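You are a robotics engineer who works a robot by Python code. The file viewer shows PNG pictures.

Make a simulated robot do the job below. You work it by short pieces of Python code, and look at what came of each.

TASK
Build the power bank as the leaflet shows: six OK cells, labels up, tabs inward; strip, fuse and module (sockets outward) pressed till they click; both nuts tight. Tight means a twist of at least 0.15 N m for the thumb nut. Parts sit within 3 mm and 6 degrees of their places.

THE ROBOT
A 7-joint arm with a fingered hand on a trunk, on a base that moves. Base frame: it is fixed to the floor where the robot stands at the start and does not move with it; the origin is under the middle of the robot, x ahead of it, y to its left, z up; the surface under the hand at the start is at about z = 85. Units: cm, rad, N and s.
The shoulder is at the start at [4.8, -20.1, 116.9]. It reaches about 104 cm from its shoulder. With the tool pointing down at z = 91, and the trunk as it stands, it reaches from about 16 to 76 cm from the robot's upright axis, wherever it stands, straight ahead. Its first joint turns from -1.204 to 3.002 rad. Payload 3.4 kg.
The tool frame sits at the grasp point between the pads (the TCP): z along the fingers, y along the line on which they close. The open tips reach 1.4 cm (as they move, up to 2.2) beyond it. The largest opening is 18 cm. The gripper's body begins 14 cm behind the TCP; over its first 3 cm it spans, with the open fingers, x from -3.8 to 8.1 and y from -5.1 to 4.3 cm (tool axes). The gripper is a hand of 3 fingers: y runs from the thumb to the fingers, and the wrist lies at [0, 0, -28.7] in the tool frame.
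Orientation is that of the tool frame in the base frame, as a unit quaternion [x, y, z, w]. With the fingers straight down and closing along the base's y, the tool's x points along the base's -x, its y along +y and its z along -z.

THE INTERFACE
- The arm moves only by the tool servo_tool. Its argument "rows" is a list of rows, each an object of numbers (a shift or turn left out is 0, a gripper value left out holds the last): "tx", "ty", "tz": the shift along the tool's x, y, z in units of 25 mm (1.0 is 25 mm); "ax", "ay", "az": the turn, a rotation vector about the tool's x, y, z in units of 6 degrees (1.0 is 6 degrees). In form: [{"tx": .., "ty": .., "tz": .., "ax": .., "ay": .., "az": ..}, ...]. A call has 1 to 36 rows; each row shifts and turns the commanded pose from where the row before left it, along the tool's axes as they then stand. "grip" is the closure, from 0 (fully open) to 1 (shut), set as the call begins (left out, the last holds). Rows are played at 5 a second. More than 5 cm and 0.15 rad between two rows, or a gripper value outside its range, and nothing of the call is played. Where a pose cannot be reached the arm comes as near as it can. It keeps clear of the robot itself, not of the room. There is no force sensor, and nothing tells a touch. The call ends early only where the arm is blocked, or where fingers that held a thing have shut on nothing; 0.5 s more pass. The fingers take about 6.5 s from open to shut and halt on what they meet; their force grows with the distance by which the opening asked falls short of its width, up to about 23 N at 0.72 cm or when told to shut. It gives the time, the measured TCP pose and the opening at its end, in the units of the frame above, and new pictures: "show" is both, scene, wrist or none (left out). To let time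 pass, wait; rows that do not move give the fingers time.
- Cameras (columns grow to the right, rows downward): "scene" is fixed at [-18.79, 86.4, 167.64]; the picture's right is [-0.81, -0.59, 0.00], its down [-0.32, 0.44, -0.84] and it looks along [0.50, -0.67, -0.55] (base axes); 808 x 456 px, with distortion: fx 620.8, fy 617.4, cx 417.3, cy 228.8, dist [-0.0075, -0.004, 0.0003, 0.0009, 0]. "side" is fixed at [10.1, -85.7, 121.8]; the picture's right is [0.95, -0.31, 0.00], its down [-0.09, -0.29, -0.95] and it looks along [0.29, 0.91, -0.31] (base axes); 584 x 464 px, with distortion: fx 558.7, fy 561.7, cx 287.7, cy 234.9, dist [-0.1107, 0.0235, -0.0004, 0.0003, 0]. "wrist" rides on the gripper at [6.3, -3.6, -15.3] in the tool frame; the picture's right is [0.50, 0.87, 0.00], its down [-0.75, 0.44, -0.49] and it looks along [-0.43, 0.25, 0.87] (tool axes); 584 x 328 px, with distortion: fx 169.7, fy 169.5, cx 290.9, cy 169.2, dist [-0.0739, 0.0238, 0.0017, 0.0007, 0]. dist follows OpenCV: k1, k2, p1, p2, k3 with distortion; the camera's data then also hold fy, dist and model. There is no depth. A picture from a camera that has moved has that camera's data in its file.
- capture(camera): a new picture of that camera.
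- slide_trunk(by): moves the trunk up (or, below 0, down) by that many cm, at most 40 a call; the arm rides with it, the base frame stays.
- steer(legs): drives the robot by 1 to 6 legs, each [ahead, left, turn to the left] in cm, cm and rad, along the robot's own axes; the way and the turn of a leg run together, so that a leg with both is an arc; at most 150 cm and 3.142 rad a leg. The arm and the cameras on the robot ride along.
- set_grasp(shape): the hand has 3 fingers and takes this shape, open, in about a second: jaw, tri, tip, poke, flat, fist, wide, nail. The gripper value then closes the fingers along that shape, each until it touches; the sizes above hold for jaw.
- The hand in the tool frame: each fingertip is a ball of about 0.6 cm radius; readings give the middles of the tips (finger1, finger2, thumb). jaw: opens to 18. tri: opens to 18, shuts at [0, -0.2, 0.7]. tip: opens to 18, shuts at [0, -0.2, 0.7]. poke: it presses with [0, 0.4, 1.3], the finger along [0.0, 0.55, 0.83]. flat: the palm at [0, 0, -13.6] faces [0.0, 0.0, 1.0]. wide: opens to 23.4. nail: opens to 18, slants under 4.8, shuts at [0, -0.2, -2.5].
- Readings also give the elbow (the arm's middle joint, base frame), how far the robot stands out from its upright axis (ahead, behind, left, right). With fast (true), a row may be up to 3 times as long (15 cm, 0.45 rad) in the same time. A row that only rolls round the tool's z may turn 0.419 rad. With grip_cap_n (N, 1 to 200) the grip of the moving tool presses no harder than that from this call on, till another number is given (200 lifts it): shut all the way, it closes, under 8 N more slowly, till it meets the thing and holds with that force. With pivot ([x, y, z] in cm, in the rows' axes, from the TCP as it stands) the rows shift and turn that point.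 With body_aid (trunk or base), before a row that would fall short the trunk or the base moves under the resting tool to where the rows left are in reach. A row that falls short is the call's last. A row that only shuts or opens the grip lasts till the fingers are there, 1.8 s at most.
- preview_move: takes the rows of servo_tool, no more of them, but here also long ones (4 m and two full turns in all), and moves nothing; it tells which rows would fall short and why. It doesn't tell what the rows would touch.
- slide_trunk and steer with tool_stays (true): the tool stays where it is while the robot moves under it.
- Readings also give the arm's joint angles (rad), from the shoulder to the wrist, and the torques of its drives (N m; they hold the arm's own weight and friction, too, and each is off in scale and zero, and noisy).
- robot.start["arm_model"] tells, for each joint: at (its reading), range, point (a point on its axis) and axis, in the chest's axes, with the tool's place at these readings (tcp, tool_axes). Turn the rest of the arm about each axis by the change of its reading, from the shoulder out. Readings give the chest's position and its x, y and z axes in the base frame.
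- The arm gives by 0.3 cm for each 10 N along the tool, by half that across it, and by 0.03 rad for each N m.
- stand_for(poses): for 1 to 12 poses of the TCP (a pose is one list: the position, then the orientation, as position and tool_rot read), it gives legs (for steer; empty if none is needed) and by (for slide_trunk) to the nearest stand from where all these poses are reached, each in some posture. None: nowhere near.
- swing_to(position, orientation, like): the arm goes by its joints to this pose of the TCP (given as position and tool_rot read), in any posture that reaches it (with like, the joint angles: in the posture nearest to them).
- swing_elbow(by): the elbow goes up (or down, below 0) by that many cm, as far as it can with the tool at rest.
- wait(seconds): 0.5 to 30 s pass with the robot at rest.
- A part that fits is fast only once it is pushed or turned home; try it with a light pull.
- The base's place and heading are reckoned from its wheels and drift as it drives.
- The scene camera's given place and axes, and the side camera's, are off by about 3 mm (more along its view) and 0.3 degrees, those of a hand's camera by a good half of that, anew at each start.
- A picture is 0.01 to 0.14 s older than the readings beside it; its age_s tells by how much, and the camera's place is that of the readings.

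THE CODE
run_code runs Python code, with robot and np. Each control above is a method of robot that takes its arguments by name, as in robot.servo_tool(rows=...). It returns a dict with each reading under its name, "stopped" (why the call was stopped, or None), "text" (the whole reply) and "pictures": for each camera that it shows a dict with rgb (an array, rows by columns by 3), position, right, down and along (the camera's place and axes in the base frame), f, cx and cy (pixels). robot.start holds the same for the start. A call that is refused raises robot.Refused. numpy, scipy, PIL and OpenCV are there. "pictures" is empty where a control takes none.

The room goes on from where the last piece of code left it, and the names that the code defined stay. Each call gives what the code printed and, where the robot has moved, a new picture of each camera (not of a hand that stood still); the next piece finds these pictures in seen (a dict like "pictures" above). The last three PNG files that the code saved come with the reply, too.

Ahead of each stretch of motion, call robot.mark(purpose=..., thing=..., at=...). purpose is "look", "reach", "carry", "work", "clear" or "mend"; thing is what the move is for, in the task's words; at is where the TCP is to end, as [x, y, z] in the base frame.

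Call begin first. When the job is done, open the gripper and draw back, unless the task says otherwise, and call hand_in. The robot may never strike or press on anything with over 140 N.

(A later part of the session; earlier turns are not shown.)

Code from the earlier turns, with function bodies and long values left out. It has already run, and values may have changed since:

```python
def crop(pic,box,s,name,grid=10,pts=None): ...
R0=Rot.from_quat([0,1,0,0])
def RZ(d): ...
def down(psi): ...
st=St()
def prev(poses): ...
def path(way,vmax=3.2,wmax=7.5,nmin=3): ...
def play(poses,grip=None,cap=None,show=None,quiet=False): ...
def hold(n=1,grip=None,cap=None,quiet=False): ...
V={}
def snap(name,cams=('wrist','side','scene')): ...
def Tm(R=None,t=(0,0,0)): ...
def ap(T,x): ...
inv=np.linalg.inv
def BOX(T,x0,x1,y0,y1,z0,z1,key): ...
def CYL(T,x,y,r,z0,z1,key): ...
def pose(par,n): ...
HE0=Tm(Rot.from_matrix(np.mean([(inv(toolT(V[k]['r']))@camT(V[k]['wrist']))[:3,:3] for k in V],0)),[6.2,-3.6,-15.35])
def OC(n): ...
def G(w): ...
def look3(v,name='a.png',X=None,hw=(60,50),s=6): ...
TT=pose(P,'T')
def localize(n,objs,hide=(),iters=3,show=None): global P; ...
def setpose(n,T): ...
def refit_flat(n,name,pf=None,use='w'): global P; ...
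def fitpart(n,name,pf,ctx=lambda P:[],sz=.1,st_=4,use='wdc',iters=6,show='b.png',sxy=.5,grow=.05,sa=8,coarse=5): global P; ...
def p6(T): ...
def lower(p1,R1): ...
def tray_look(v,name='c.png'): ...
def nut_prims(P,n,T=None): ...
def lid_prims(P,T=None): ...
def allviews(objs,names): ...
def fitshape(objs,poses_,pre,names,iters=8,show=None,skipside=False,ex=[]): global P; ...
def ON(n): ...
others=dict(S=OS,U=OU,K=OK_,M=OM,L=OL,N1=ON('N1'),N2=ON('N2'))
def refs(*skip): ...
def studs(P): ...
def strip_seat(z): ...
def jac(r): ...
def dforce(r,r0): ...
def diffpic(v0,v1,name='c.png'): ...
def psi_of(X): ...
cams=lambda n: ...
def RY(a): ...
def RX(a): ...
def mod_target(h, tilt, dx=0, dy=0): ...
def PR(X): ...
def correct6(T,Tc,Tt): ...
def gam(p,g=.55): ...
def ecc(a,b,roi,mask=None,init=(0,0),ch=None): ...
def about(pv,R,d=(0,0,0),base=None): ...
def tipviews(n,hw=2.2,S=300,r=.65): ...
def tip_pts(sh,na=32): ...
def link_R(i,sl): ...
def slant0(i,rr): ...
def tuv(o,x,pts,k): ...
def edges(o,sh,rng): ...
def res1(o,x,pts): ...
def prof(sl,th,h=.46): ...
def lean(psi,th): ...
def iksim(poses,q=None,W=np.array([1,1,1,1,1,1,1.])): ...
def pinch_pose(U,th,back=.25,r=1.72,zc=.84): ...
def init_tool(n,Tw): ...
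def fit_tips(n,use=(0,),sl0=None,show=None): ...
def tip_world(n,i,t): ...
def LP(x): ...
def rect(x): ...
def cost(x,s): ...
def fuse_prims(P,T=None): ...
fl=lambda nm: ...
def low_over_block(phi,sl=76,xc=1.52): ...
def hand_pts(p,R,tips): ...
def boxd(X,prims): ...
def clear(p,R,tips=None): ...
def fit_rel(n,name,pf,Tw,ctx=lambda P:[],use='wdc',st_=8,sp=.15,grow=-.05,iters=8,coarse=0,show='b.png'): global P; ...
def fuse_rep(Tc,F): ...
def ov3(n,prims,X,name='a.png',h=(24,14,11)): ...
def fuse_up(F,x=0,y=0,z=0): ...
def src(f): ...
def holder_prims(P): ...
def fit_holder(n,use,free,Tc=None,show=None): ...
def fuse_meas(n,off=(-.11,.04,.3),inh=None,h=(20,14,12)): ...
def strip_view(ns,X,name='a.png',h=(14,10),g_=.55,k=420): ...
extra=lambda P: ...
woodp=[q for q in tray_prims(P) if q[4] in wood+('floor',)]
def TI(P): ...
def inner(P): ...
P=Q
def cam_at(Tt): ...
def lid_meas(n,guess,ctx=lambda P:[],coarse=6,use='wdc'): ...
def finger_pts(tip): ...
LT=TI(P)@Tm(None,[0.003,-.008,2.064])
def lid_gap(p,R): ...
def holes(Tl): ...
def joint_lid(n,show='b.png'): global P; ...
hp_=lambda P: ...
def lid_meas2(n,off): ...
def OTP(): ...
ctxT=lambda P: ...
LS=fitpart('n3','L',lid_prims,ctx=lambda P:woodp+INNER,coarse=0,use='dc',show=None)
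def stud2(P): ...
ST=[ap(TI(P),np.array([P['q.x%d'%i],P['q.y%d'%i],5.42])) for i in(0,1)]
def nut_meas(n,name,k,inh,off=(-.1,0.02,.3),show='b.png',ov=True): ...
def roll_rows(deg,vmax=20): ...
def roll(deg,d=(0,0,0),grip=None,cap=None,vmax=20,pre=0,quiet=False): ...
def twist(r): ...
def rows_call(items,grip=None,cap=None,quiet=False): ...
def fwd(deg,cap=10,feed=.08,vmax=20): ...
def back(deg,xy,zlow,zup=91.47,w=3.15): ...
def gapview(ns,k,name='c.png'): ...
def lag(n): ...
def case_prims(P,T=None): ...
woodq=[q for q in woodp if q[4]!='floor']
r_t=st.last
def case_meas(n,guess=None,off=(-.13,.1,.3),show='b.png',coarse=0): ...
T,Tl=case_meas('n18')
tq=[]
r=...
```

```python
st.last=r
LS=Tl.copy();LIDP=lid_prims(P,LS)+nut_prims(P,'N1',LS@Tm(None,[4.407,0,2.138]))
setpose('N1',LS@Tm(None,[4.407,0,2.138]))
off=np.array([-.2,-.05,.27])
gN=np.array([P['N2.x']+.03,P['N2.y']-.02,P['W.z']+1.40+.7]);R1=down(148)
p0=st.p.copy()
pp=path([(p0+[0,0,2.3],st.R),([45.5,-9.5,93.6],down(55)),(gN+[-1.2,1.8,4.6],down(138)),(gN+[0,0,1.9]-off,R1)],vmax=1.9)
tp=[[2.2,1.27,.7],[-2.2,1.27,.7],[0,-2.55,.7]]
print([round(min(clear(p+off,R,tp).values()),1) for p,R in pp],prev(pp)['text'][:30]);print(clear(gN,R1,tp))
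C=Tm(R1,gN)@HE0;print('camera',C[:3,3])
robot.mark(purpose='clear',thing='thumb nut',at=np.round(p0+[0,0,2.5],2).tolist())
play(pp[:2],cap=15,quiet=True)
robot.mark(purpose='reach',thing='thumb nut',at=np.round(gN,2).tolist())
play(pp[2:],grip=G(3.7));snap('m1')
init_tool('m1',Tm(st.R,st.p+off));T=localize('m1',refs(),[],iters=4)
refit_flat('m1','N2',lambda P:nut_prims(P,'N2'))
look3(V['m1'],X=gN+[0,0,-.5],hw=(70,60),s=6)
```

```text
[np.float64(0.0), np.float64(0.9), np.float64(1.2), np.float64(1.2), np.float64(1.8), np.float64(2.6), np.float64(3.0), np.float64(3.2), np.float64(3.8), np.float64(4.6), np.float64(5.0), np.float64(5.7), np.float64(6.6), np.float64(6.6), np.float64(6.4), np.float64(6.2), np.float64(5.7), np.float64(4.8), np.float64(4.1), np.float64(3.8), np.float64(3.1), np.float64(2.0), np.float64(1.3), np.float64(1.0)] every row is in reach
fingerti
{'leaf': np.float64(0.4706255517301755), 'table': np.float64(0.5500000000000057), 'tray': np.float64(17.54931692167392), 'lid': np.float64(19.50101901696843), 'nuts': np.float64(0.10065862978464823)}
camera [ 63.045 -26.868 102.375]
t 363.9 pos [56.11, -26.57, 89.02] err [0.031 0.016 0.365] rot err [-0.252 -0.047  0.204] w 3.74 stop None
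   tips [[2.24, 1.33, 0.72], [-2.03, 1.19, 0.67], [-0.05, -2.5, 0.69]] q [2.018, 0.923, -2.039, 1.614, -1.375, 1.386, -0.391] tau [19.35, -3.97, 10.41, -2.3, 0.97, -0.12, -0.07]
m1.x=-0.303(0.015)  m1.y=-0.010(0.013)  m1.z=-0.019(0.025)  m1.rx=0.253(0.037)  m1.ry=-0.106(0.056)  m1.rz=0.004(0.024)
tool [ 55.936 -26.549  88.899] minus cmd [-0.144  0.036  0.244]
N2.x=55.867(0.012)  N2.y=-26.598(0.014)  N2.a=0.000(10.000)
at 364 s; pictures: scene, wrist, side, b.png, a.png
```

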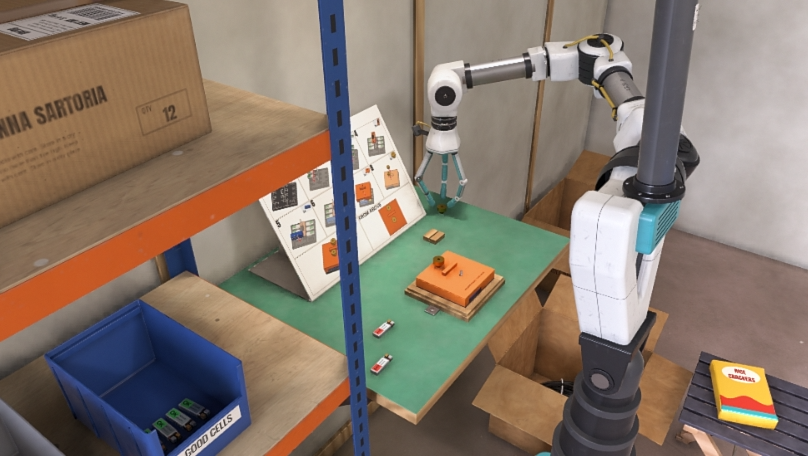

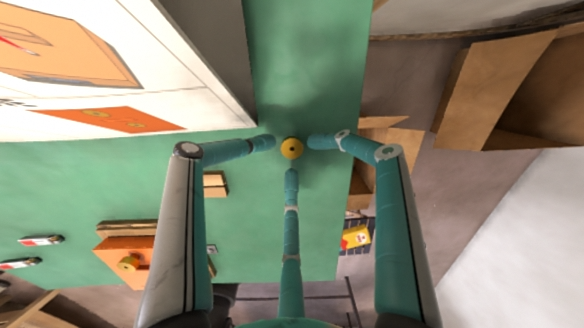

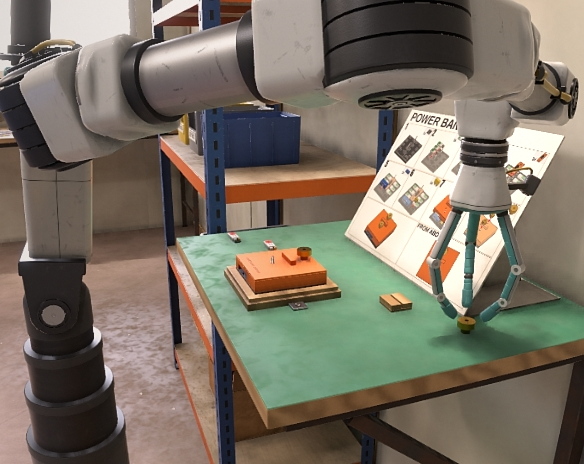

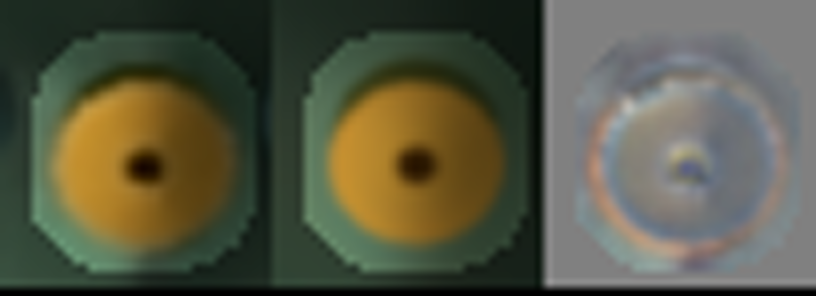

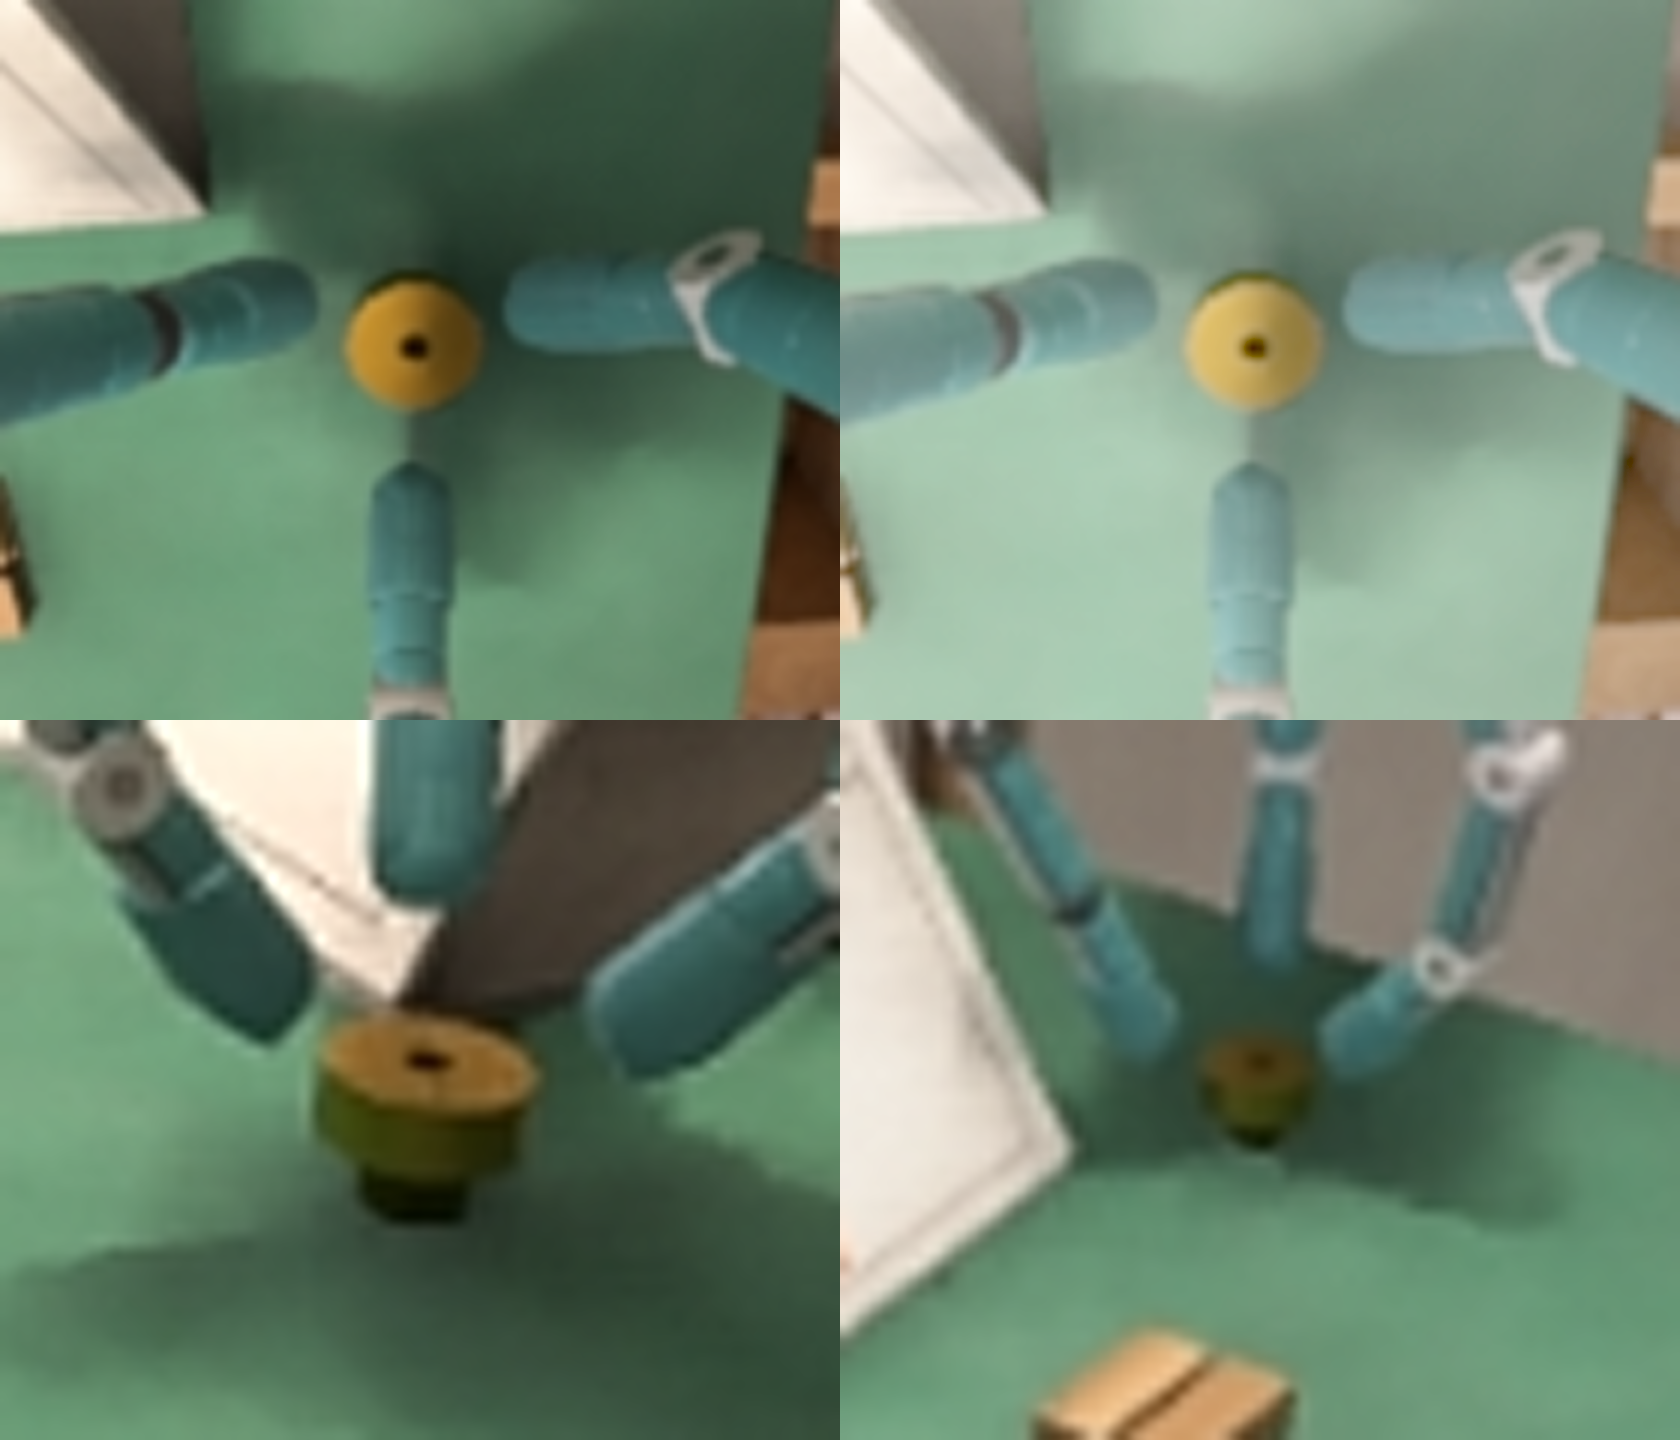

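```python
gN=np.array([P['N2.x'],P['N2.y'],P['W.z']+1.37+.7])
d=gN-T[:3,3];print(d);r0=st.last
lower(st.p+d,st.R);snap('m2')
init_tool('m2',Tm(st.R,st.p+[-.15,.02,.27]));T=localize('m2',refs(),[],iters=4)
refit_flat('m2','N2',lambda P:nut_prims(P,'N2'))
e=np.array([P['N2.x'],P['N2.y']])-T[:2,3];print('nut minus tool',e)
if np.abs(e).max()<.16:
    hold(1,grip=1,cap=10);snap('m3');look3(V['m3'],X=gN+[0,0,-.5],hw=(50,40),s=8)
    init_tool('m3',Tm(st.R,st.p+[-.15,.02,.27]));others.pop('N2',None);T=localize('m3',refs(),nut_prims(P,'N2'),iters=4)
    for k in ('z','rx','ry'): P.setdefault('N2.'+k,P['W.z'] if k=='z' else 0.)
    Tn=fitpart('m3','N2',lambda P:nut_prims(P,'N2'),coarse=0,show=None);inh_N=inv(T)@Tn;print('in hand',inh_N[:3,3],inh_N[:3,2])
    setpose('L',LS);LS=fitpart('m3','L',case_prims,ctx=lambda P:woodq,coarse=0,use='dc',show=None);print(p6(inv(LT)@LS))
    LIDP=lid_prims(P,LS);Tn1=fitpart('m3','N1',lambda P:nut_prims(P,'N1'),ctx=ctxT,coarse=0,use='dc',sz=.3,show=None);print('nut 1 on lid',p6(inv(LS)@Tn1))
    LIDP=lid_prims(P,LS)+nut_prims(P,'N1');print([ap(LS,np.array([1.614+s*2.793,0,2.138])) for s in(-1,1)]);tray_look(V['m3'])
```

```text
[-0.069 -0.049 -1.904]
t 365.3 pos [55.95, -26.69, 87.19] err [-0.061 -0.055  0.44 ] rot err [-0.252 -0.047  0.204] w 3.74 stop None
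   tips [[2.24, 1.33, 0.72], [-2.03, 1.19, 0.67], [-0.05, -2.5, 0.69]] q [1.995, 0.92, -2.063, 1.614, -1.386, 1.346, -0.391] tau [19.59, -3.52, 9.41, -2.4, 0.67, -0.21, -0.12]
m2.x=0.019(0.017)  m2.y=-0.010(0.013)  m2.z=0.020(0.022)  m2.rx=0.159(0.035)  m2.ry=-0.296(0.049)  m2.rz=-0.043(0.025)
tool [ 55.93  -26.557  87.1  ] minus cmd [-0.081  0.078  0.35 ]
N2.x=55.864(0.013)  N2.y=-26.581(0.013)  N2.a=0.000(10.000)
nut minus tool [-0.066 -0.024]
t 367.0 pos [55.96, -26.7, 87.17] err [-0.051 -0.065  0.42 ] rot err [-0.252 -0.047  0.204] w 2.22 stop None
   tips [[1.28, 0.71, 0.74], [-1.34, 0.93, 0.75], [0.04, -1.53, 0.58]] q [1.995, 0.92, -2.063, 1.614, -1.386, 1.346, -0.391] tau [20.19, -3.01, 9.72, -2.16, 0.82, -0.16, 0.03]
m3.x=-0.034(0.032)  m3.y=0.198(0.034)  m3.z=0.003(0.024)  m3.rx=0.111(0.035)  m3.ry=-0.436(0.050)  m3.rz=0.019(0.045)
tool [ 55.879 -26.358  87.052] minus cmd [-0.132  0.277  0.302]
N2.x=55.821(0.049)  N2.y=-26.462(0.049)  N2.z=84.920(0.036)  N2.a=-1.125(4.300)  N2.rx=-1.700(1.646)  N2.ry=-2.619(1.393)
in hand [-0.008  0.124  2.132] [-0.049 -0.005 -0.999]
L.x=35.958(0.009)  L.y=-2.255(0.012)  L.z=87.049(0.007)  L.a=0.748(0.139)  L.rx=-0.261(0.114)  L.ry=-0.276(0.121)
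xyz [-0.041  0.102  0.061] yaw -0.3 roll,pitch [-0.3 -0.3]
N1.x=40.344(0.031)  N1.y=-2.174(0.040)  N1.z=89.237(0.020)  N1.a=1.101(6.105)  N1.rx=-0.542(1.158)  N1.ry=-0.411(1.252)
nut 1 on lid xyz [4.397 0.013 2.166] yaw 0.4 roll,pitch [-0.3 -0.1]
[array([34.768, -2.26 , 89.181]), array([40.354, -2.187, 89.208])]
at 367 s; pictures: scene, wrist, side, b.png, a.png, c.png
```

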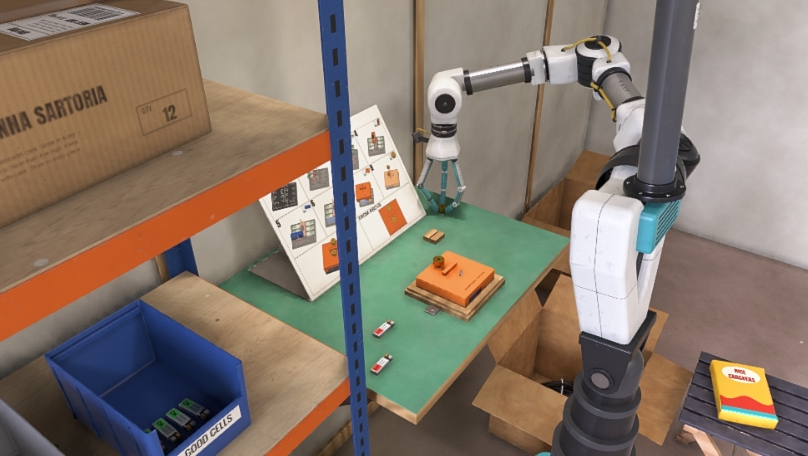

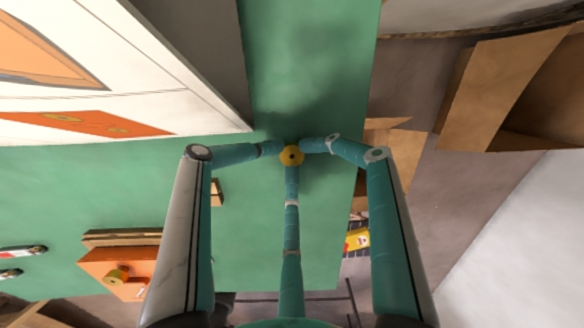

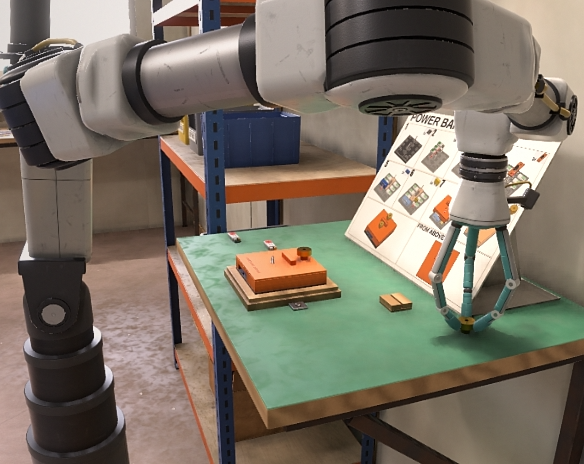

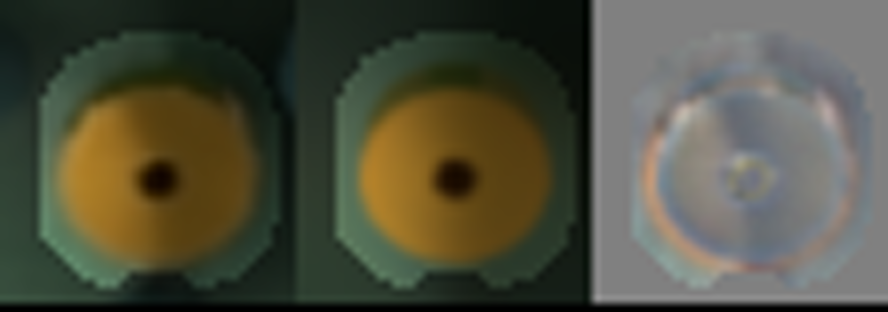

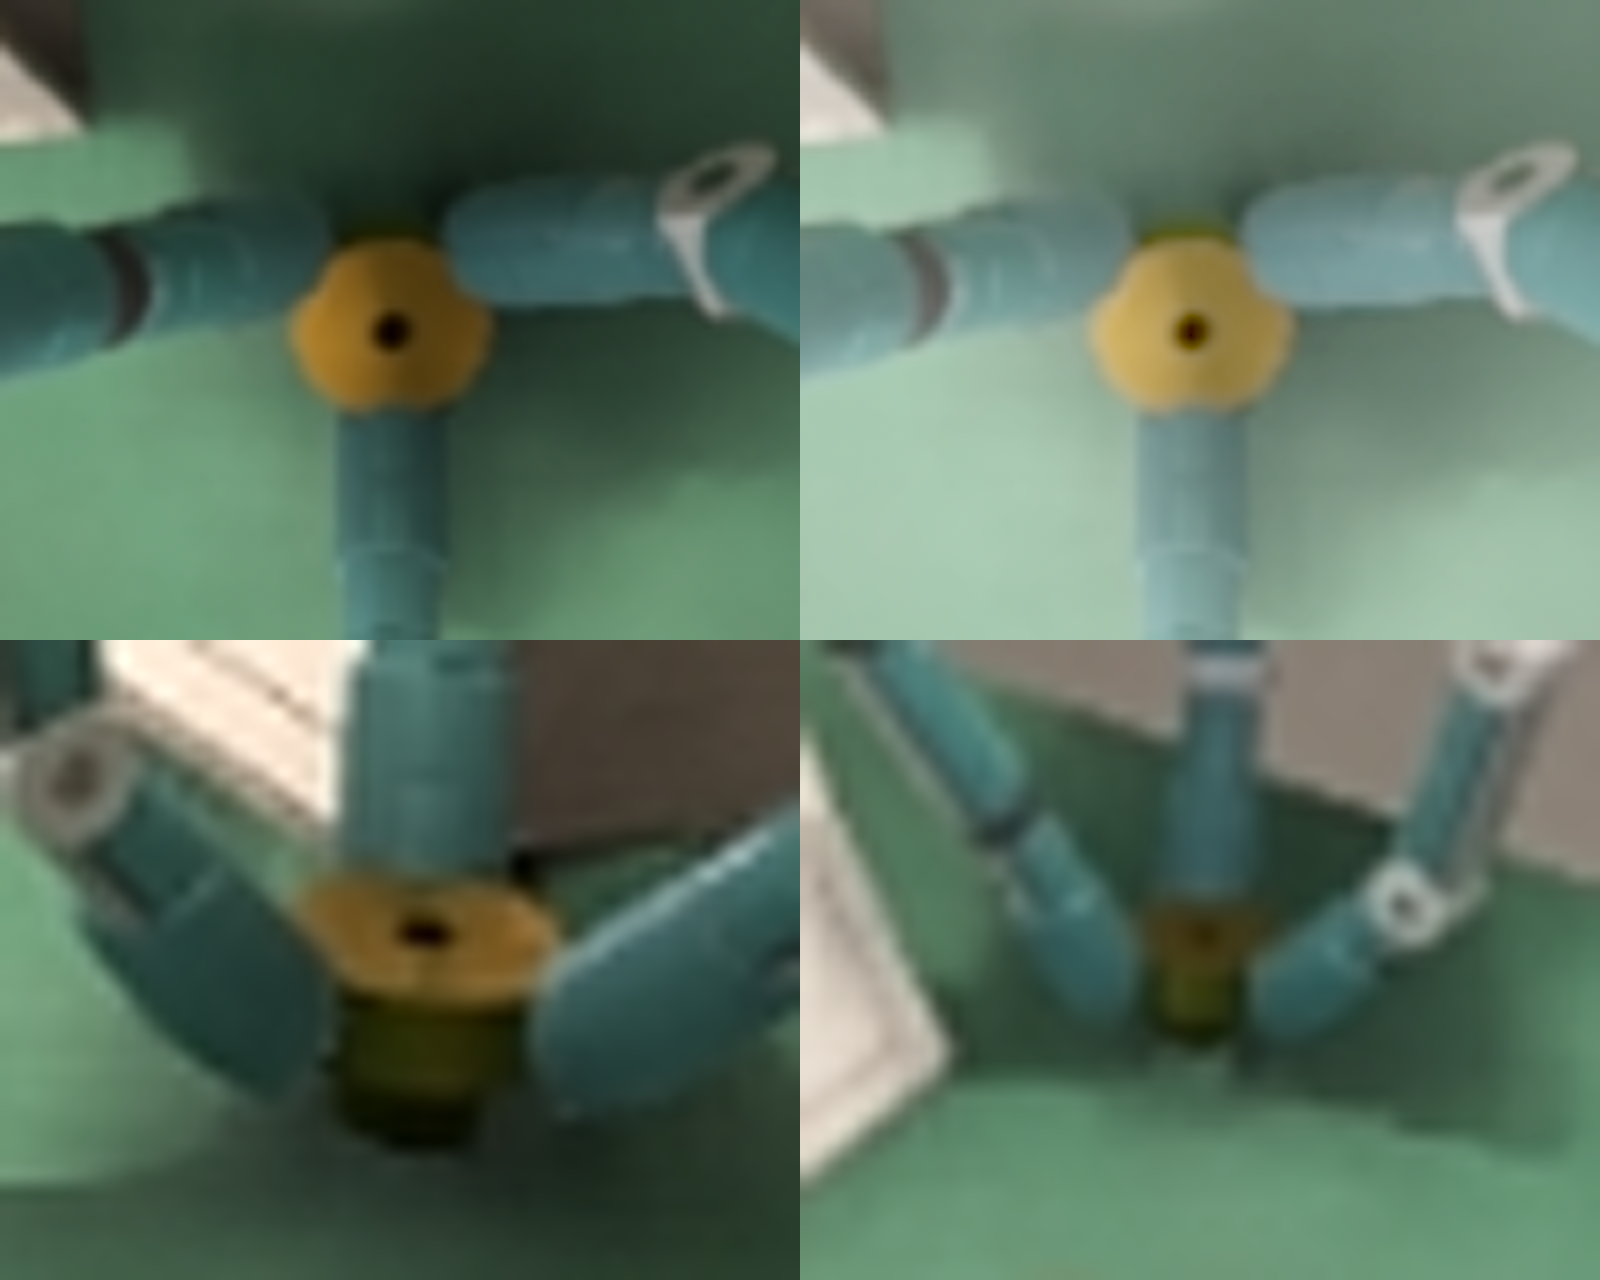

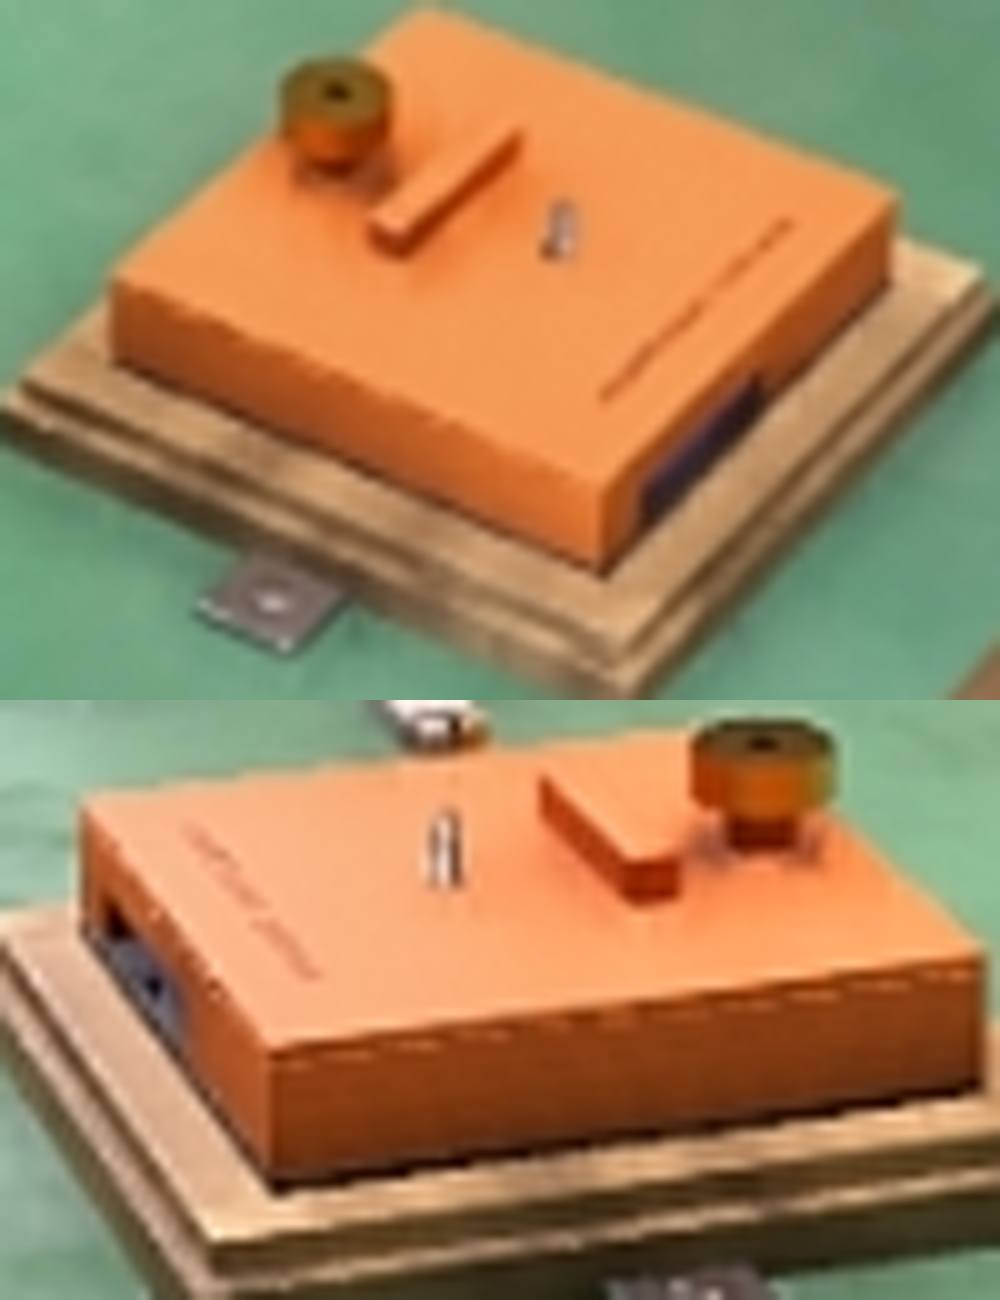

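```python
ST[0]=np.array([34.765,-2.26,90.345]);ST[1]=np.array([40.35,-2.18,90.345])
inh_N=Tm(R0.inv(),[-.02,.03,2.08])
R1=down(277);off=np.array([-.13,.09,.3]);p1=ST[0]+[0,0,.75]-R1.apply(inh_N[:3,3])-off;p0=st.p.copy()
pp=path([(p0+[-.6,.1,3.0],st.R),([48.5,-20,94.0],down(185)),(p1+[.9,-2.2,1.7],down(272)),(p1,R1)],vmax=1.9)
print([round(min(v for k,v in clear(p+off,R).items()),1) for p,R in pp],prev(pp)['text'][:30])
robot.mark(purpose='carry',thing='thumb nut',at=np.round(ST[0]+[0,0,1.3],2).tolist())
play(pp);snap('m4')
def stud2(P): return [CYL(Tm(None,ST[0]),0,0,.24,-1.15,0,'qs0')]
def OTP(): return (lambda P:woodp+[BOX(LS,-6,6,-6,6,-.7,0,'trayb')]+stud2(P)+LIDP,['T'])
T,Tn=nut_meas('m4','N2',0,inh_N,off=off)
```

```text
[np.float64(-0.5), np.float64(0.9), np.float64(2.2), np.float64(3.0), np.float64(4.0), np.float64(5.3), np.float64(6.9), np.float64(7.6), np.float64(7.8), np.float64(7.9), np.float64(7.6), np.float64(6.5), np.float64(5.5), np.float64(4.8), np.float64(4.3), np.float64(3.9), np.float64(3.9), np.float64(3.2), np.float64(2.8), np.float64(3.1), np.float64(2.3), np.float64(1.8), np.float64(1.6)] every row is in reach
fingerti
t 372.2 pos [34.74, -2.14, 93.22] err [-0.123  0.194  0.345] rot err [-0.096  0.238  0.132] w 2.16 stop None
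   tips [[1.28, 0.8, 0.73], [-1.34, 0.93, 0.75], [0.04, -1.53, 0.58]] q [2.018, 0.529, -1.787, 2.152, -1.337, 1.386, -1.7] tau [17.38, 0.68, 8.47, -2.06, 0.82, -0.17, -0.04]
m4.x=-0.088(0.010)  m4.y=-0.098(0.011)  m4.z=0.106(0.015)  m4.rx=-0.164(0.037)  m4.ry=-0.134(0.061)  m4.rz=0.072(0.025)
tool [34.751 -2.196 93.168] minus cmd [-0.111  0.137  0.293]
by grasp: bottom-stud [0.021 0.036 0.743] top [0.019 0.046 2.513] tool axis [-0.001  0.006  1.   ]
N2.x=34.821(0.050)  N2.y=-2.323(0.051)  N2.z=91.086(0.040)  N2.a=0.005(0.499)  N2.rx=-0.416(1.781)  N2.ry=1.759(1.747)
fit: bottom-stud [ 0.056 -0.063  0.741] top [ 0.111 -0.051  2.511] in hand [-0.123  0.052  2.082]
at 372 s; pictures: scene, wrist, side, b.png, a.png
```

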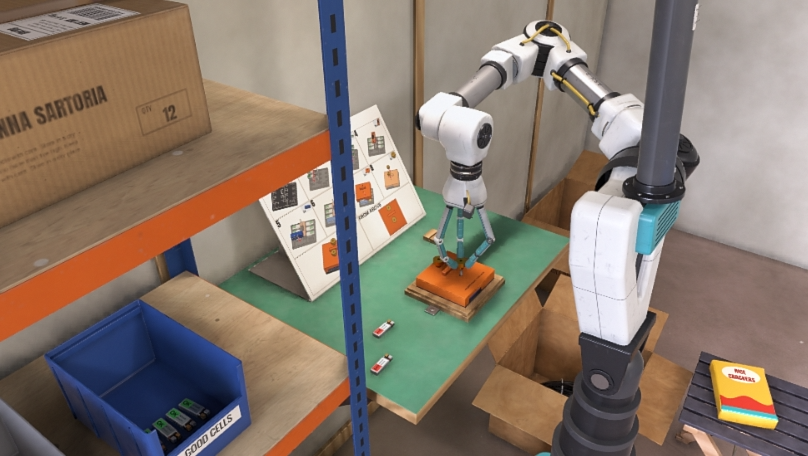

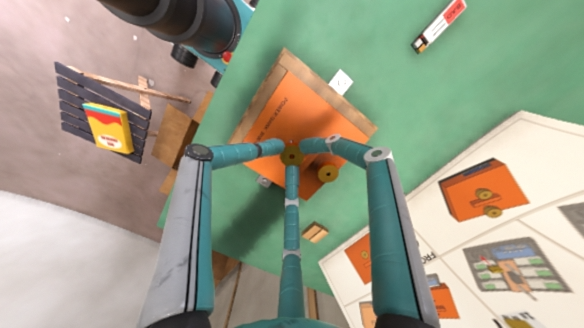

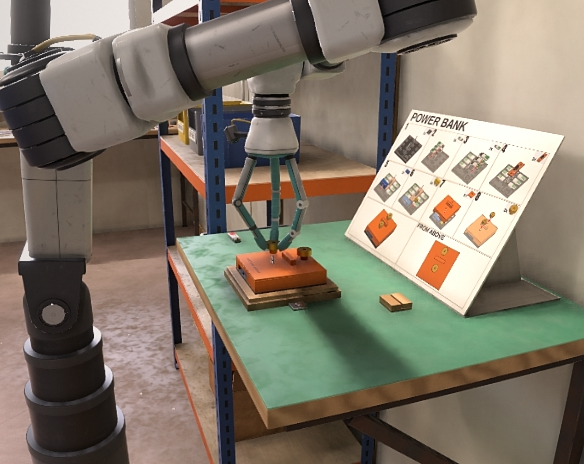

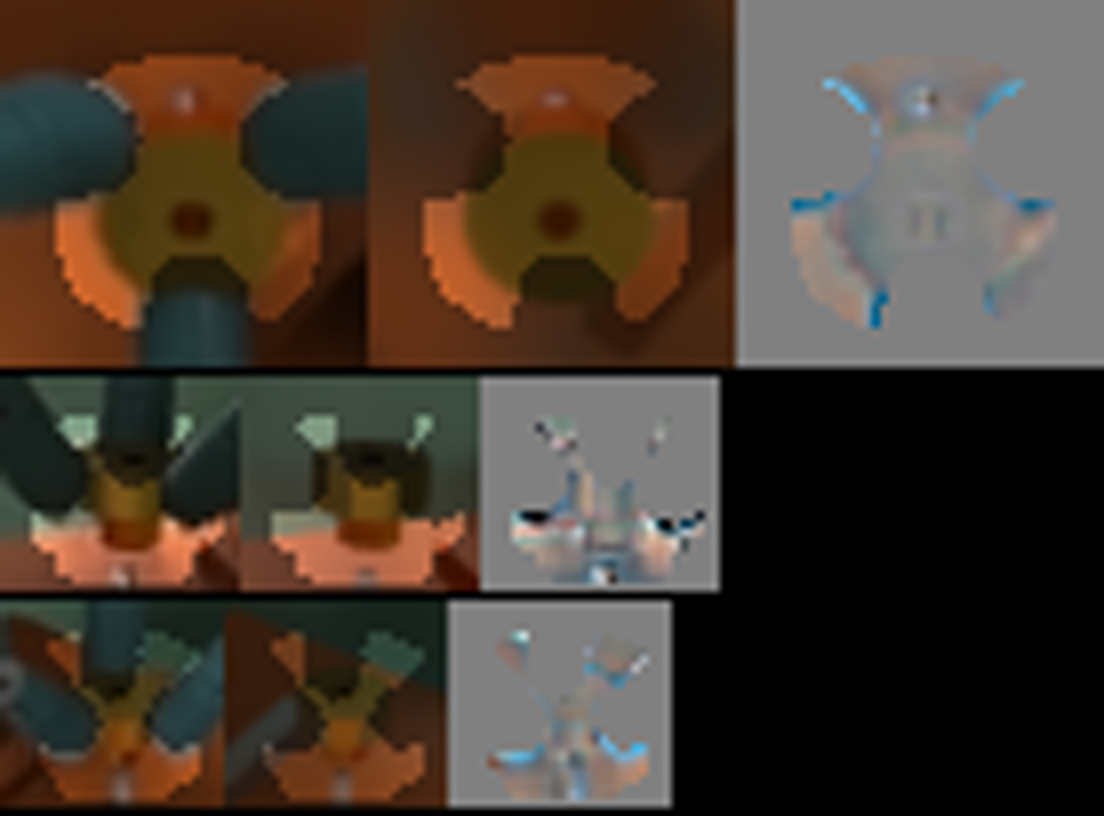

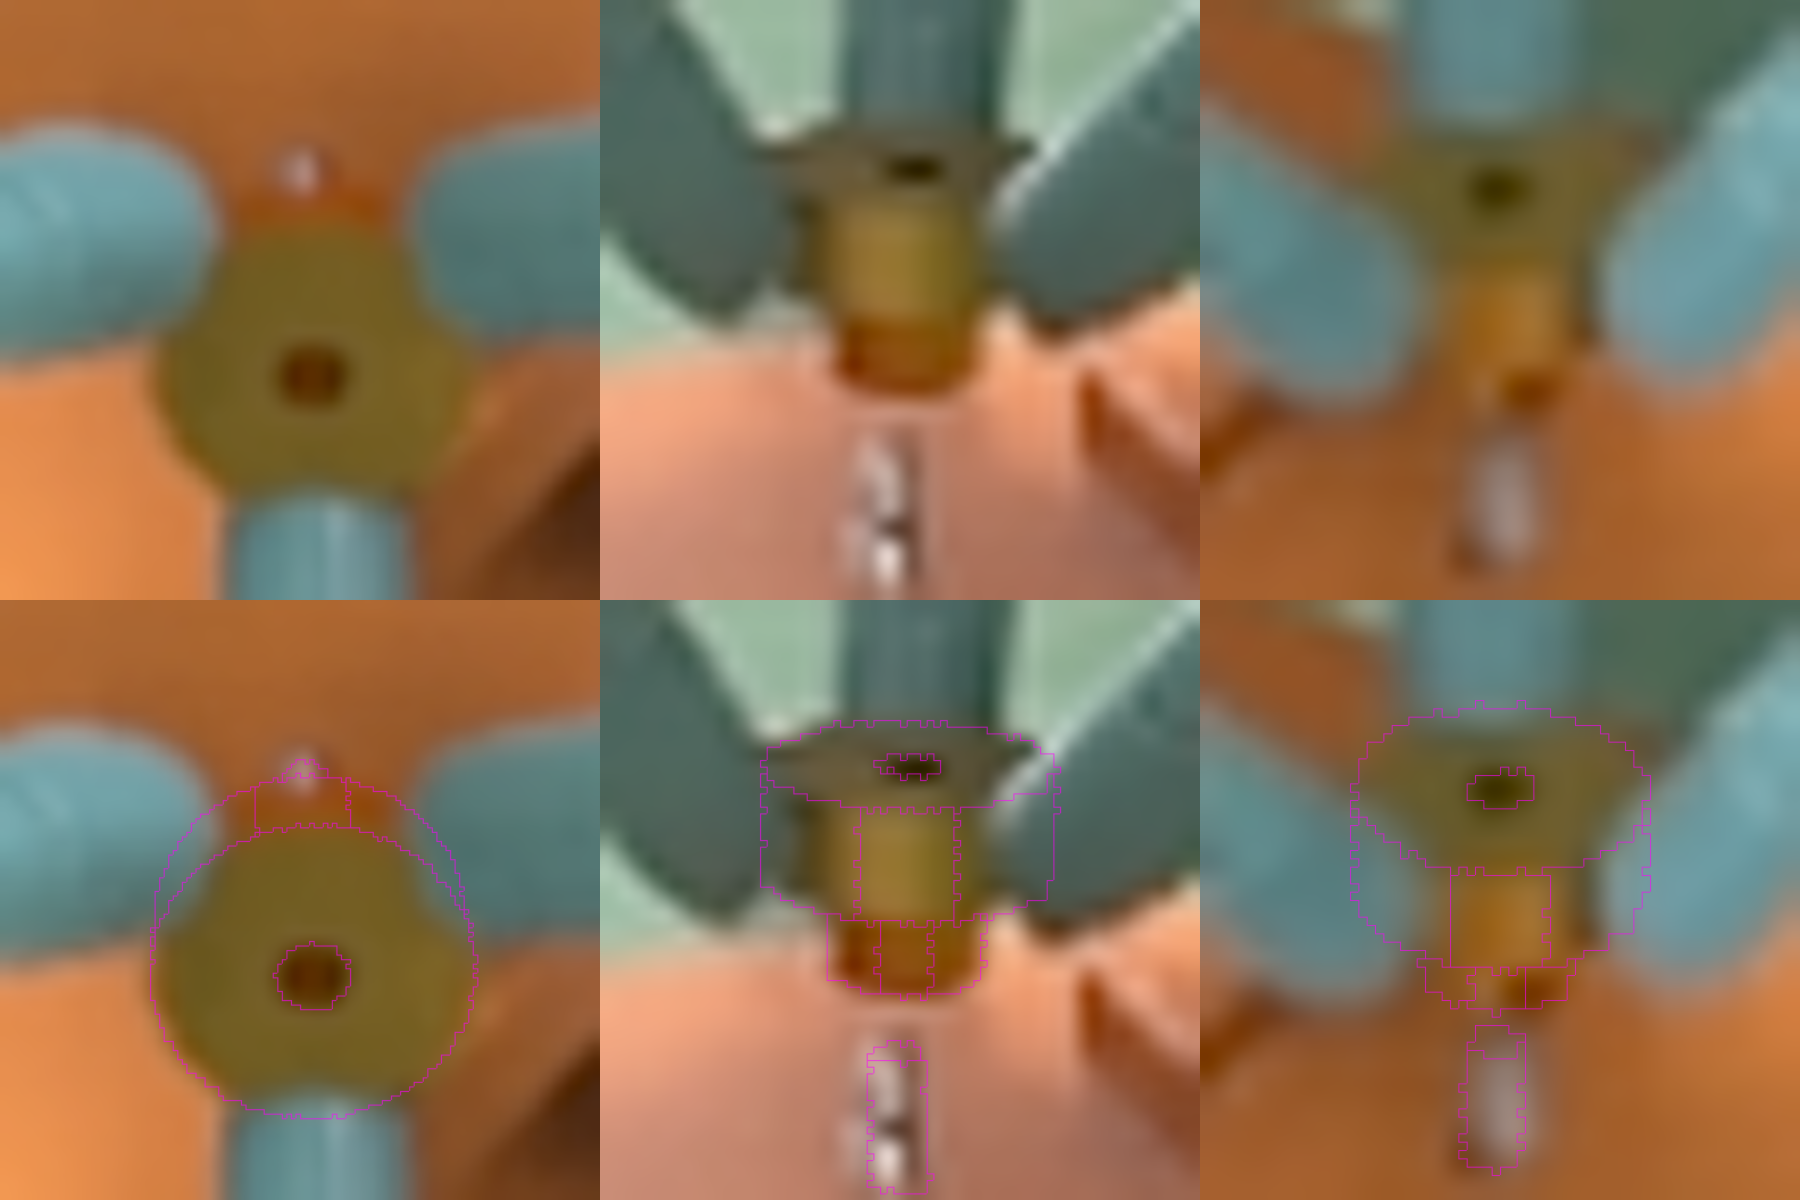

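```python
inh_N=inv(T)@Tn
r0=st.last;p0=st.p.copy();c=np.array([-.08,.04,0])
play([(p0+c*a+[0,0,-z],st.R) for a,z in ((.4,.1),(.85,.32),(1,.58),(1,.8),(1,1.0),(1,1.18),(1,1.34),(1,1.47),(1,1.55))]);snap('m5');print(100*dforce(st.last,r0))
T,Tn=nut_meas('m5','N2',0,inh_N,off=(-.12,.12,.35))
```

```text
t 374.3 pos [34.69, -2.26, 91.67] err [-0.093  0.034  0.345] rot err [-0.086  0.076  0.132] w 2.22 stop None
   tips [[1.29, 0.7, 0.73], [-1.36, 0.76, 0.68], [0.04, -1.53, 0.58]] q [1.991, 0.524, -1.805, 2.157, -1.372, 1.37, -1.686] tau [17.7, -0.61, 8.73, -1.68, 0.79, -0.42, 0.0]
[-0.266  0.95  -0.536]
m5.x=-0.085(0.008)  m5.y=-0.171(0.009)  m5.z=-0.109(0.013)  m5.rx=0.020(0.036)  m5.ry=-0.546(0.052)  m5.rz=0.133(0.023)
tool [34.643 -2.201 91.578] minus cmd [-0.14   0.093  0.253]
by grasp: bottom-stud [-0.037 -0.063 -0.848] top [ 0.004 -0.054  0.921] tool axis [-0.009  0.003  1.   ]
N2.x=34.709(0.051)  N2.y=-2.345(0.063)  N2.z=89.584(0.043)  N2.a=0.002(0.499)  N2.rx=-1.615(1.971)  N2.ry=0.330(1.853)
fit: bottom-stud [-0.056 -0.085 -0.761] top [-0.046 -0.035  1.008] in hand [-0.143  0.031  1.995]
at 374 s; pictures: scene, wrist, side, b.png, a.png
```

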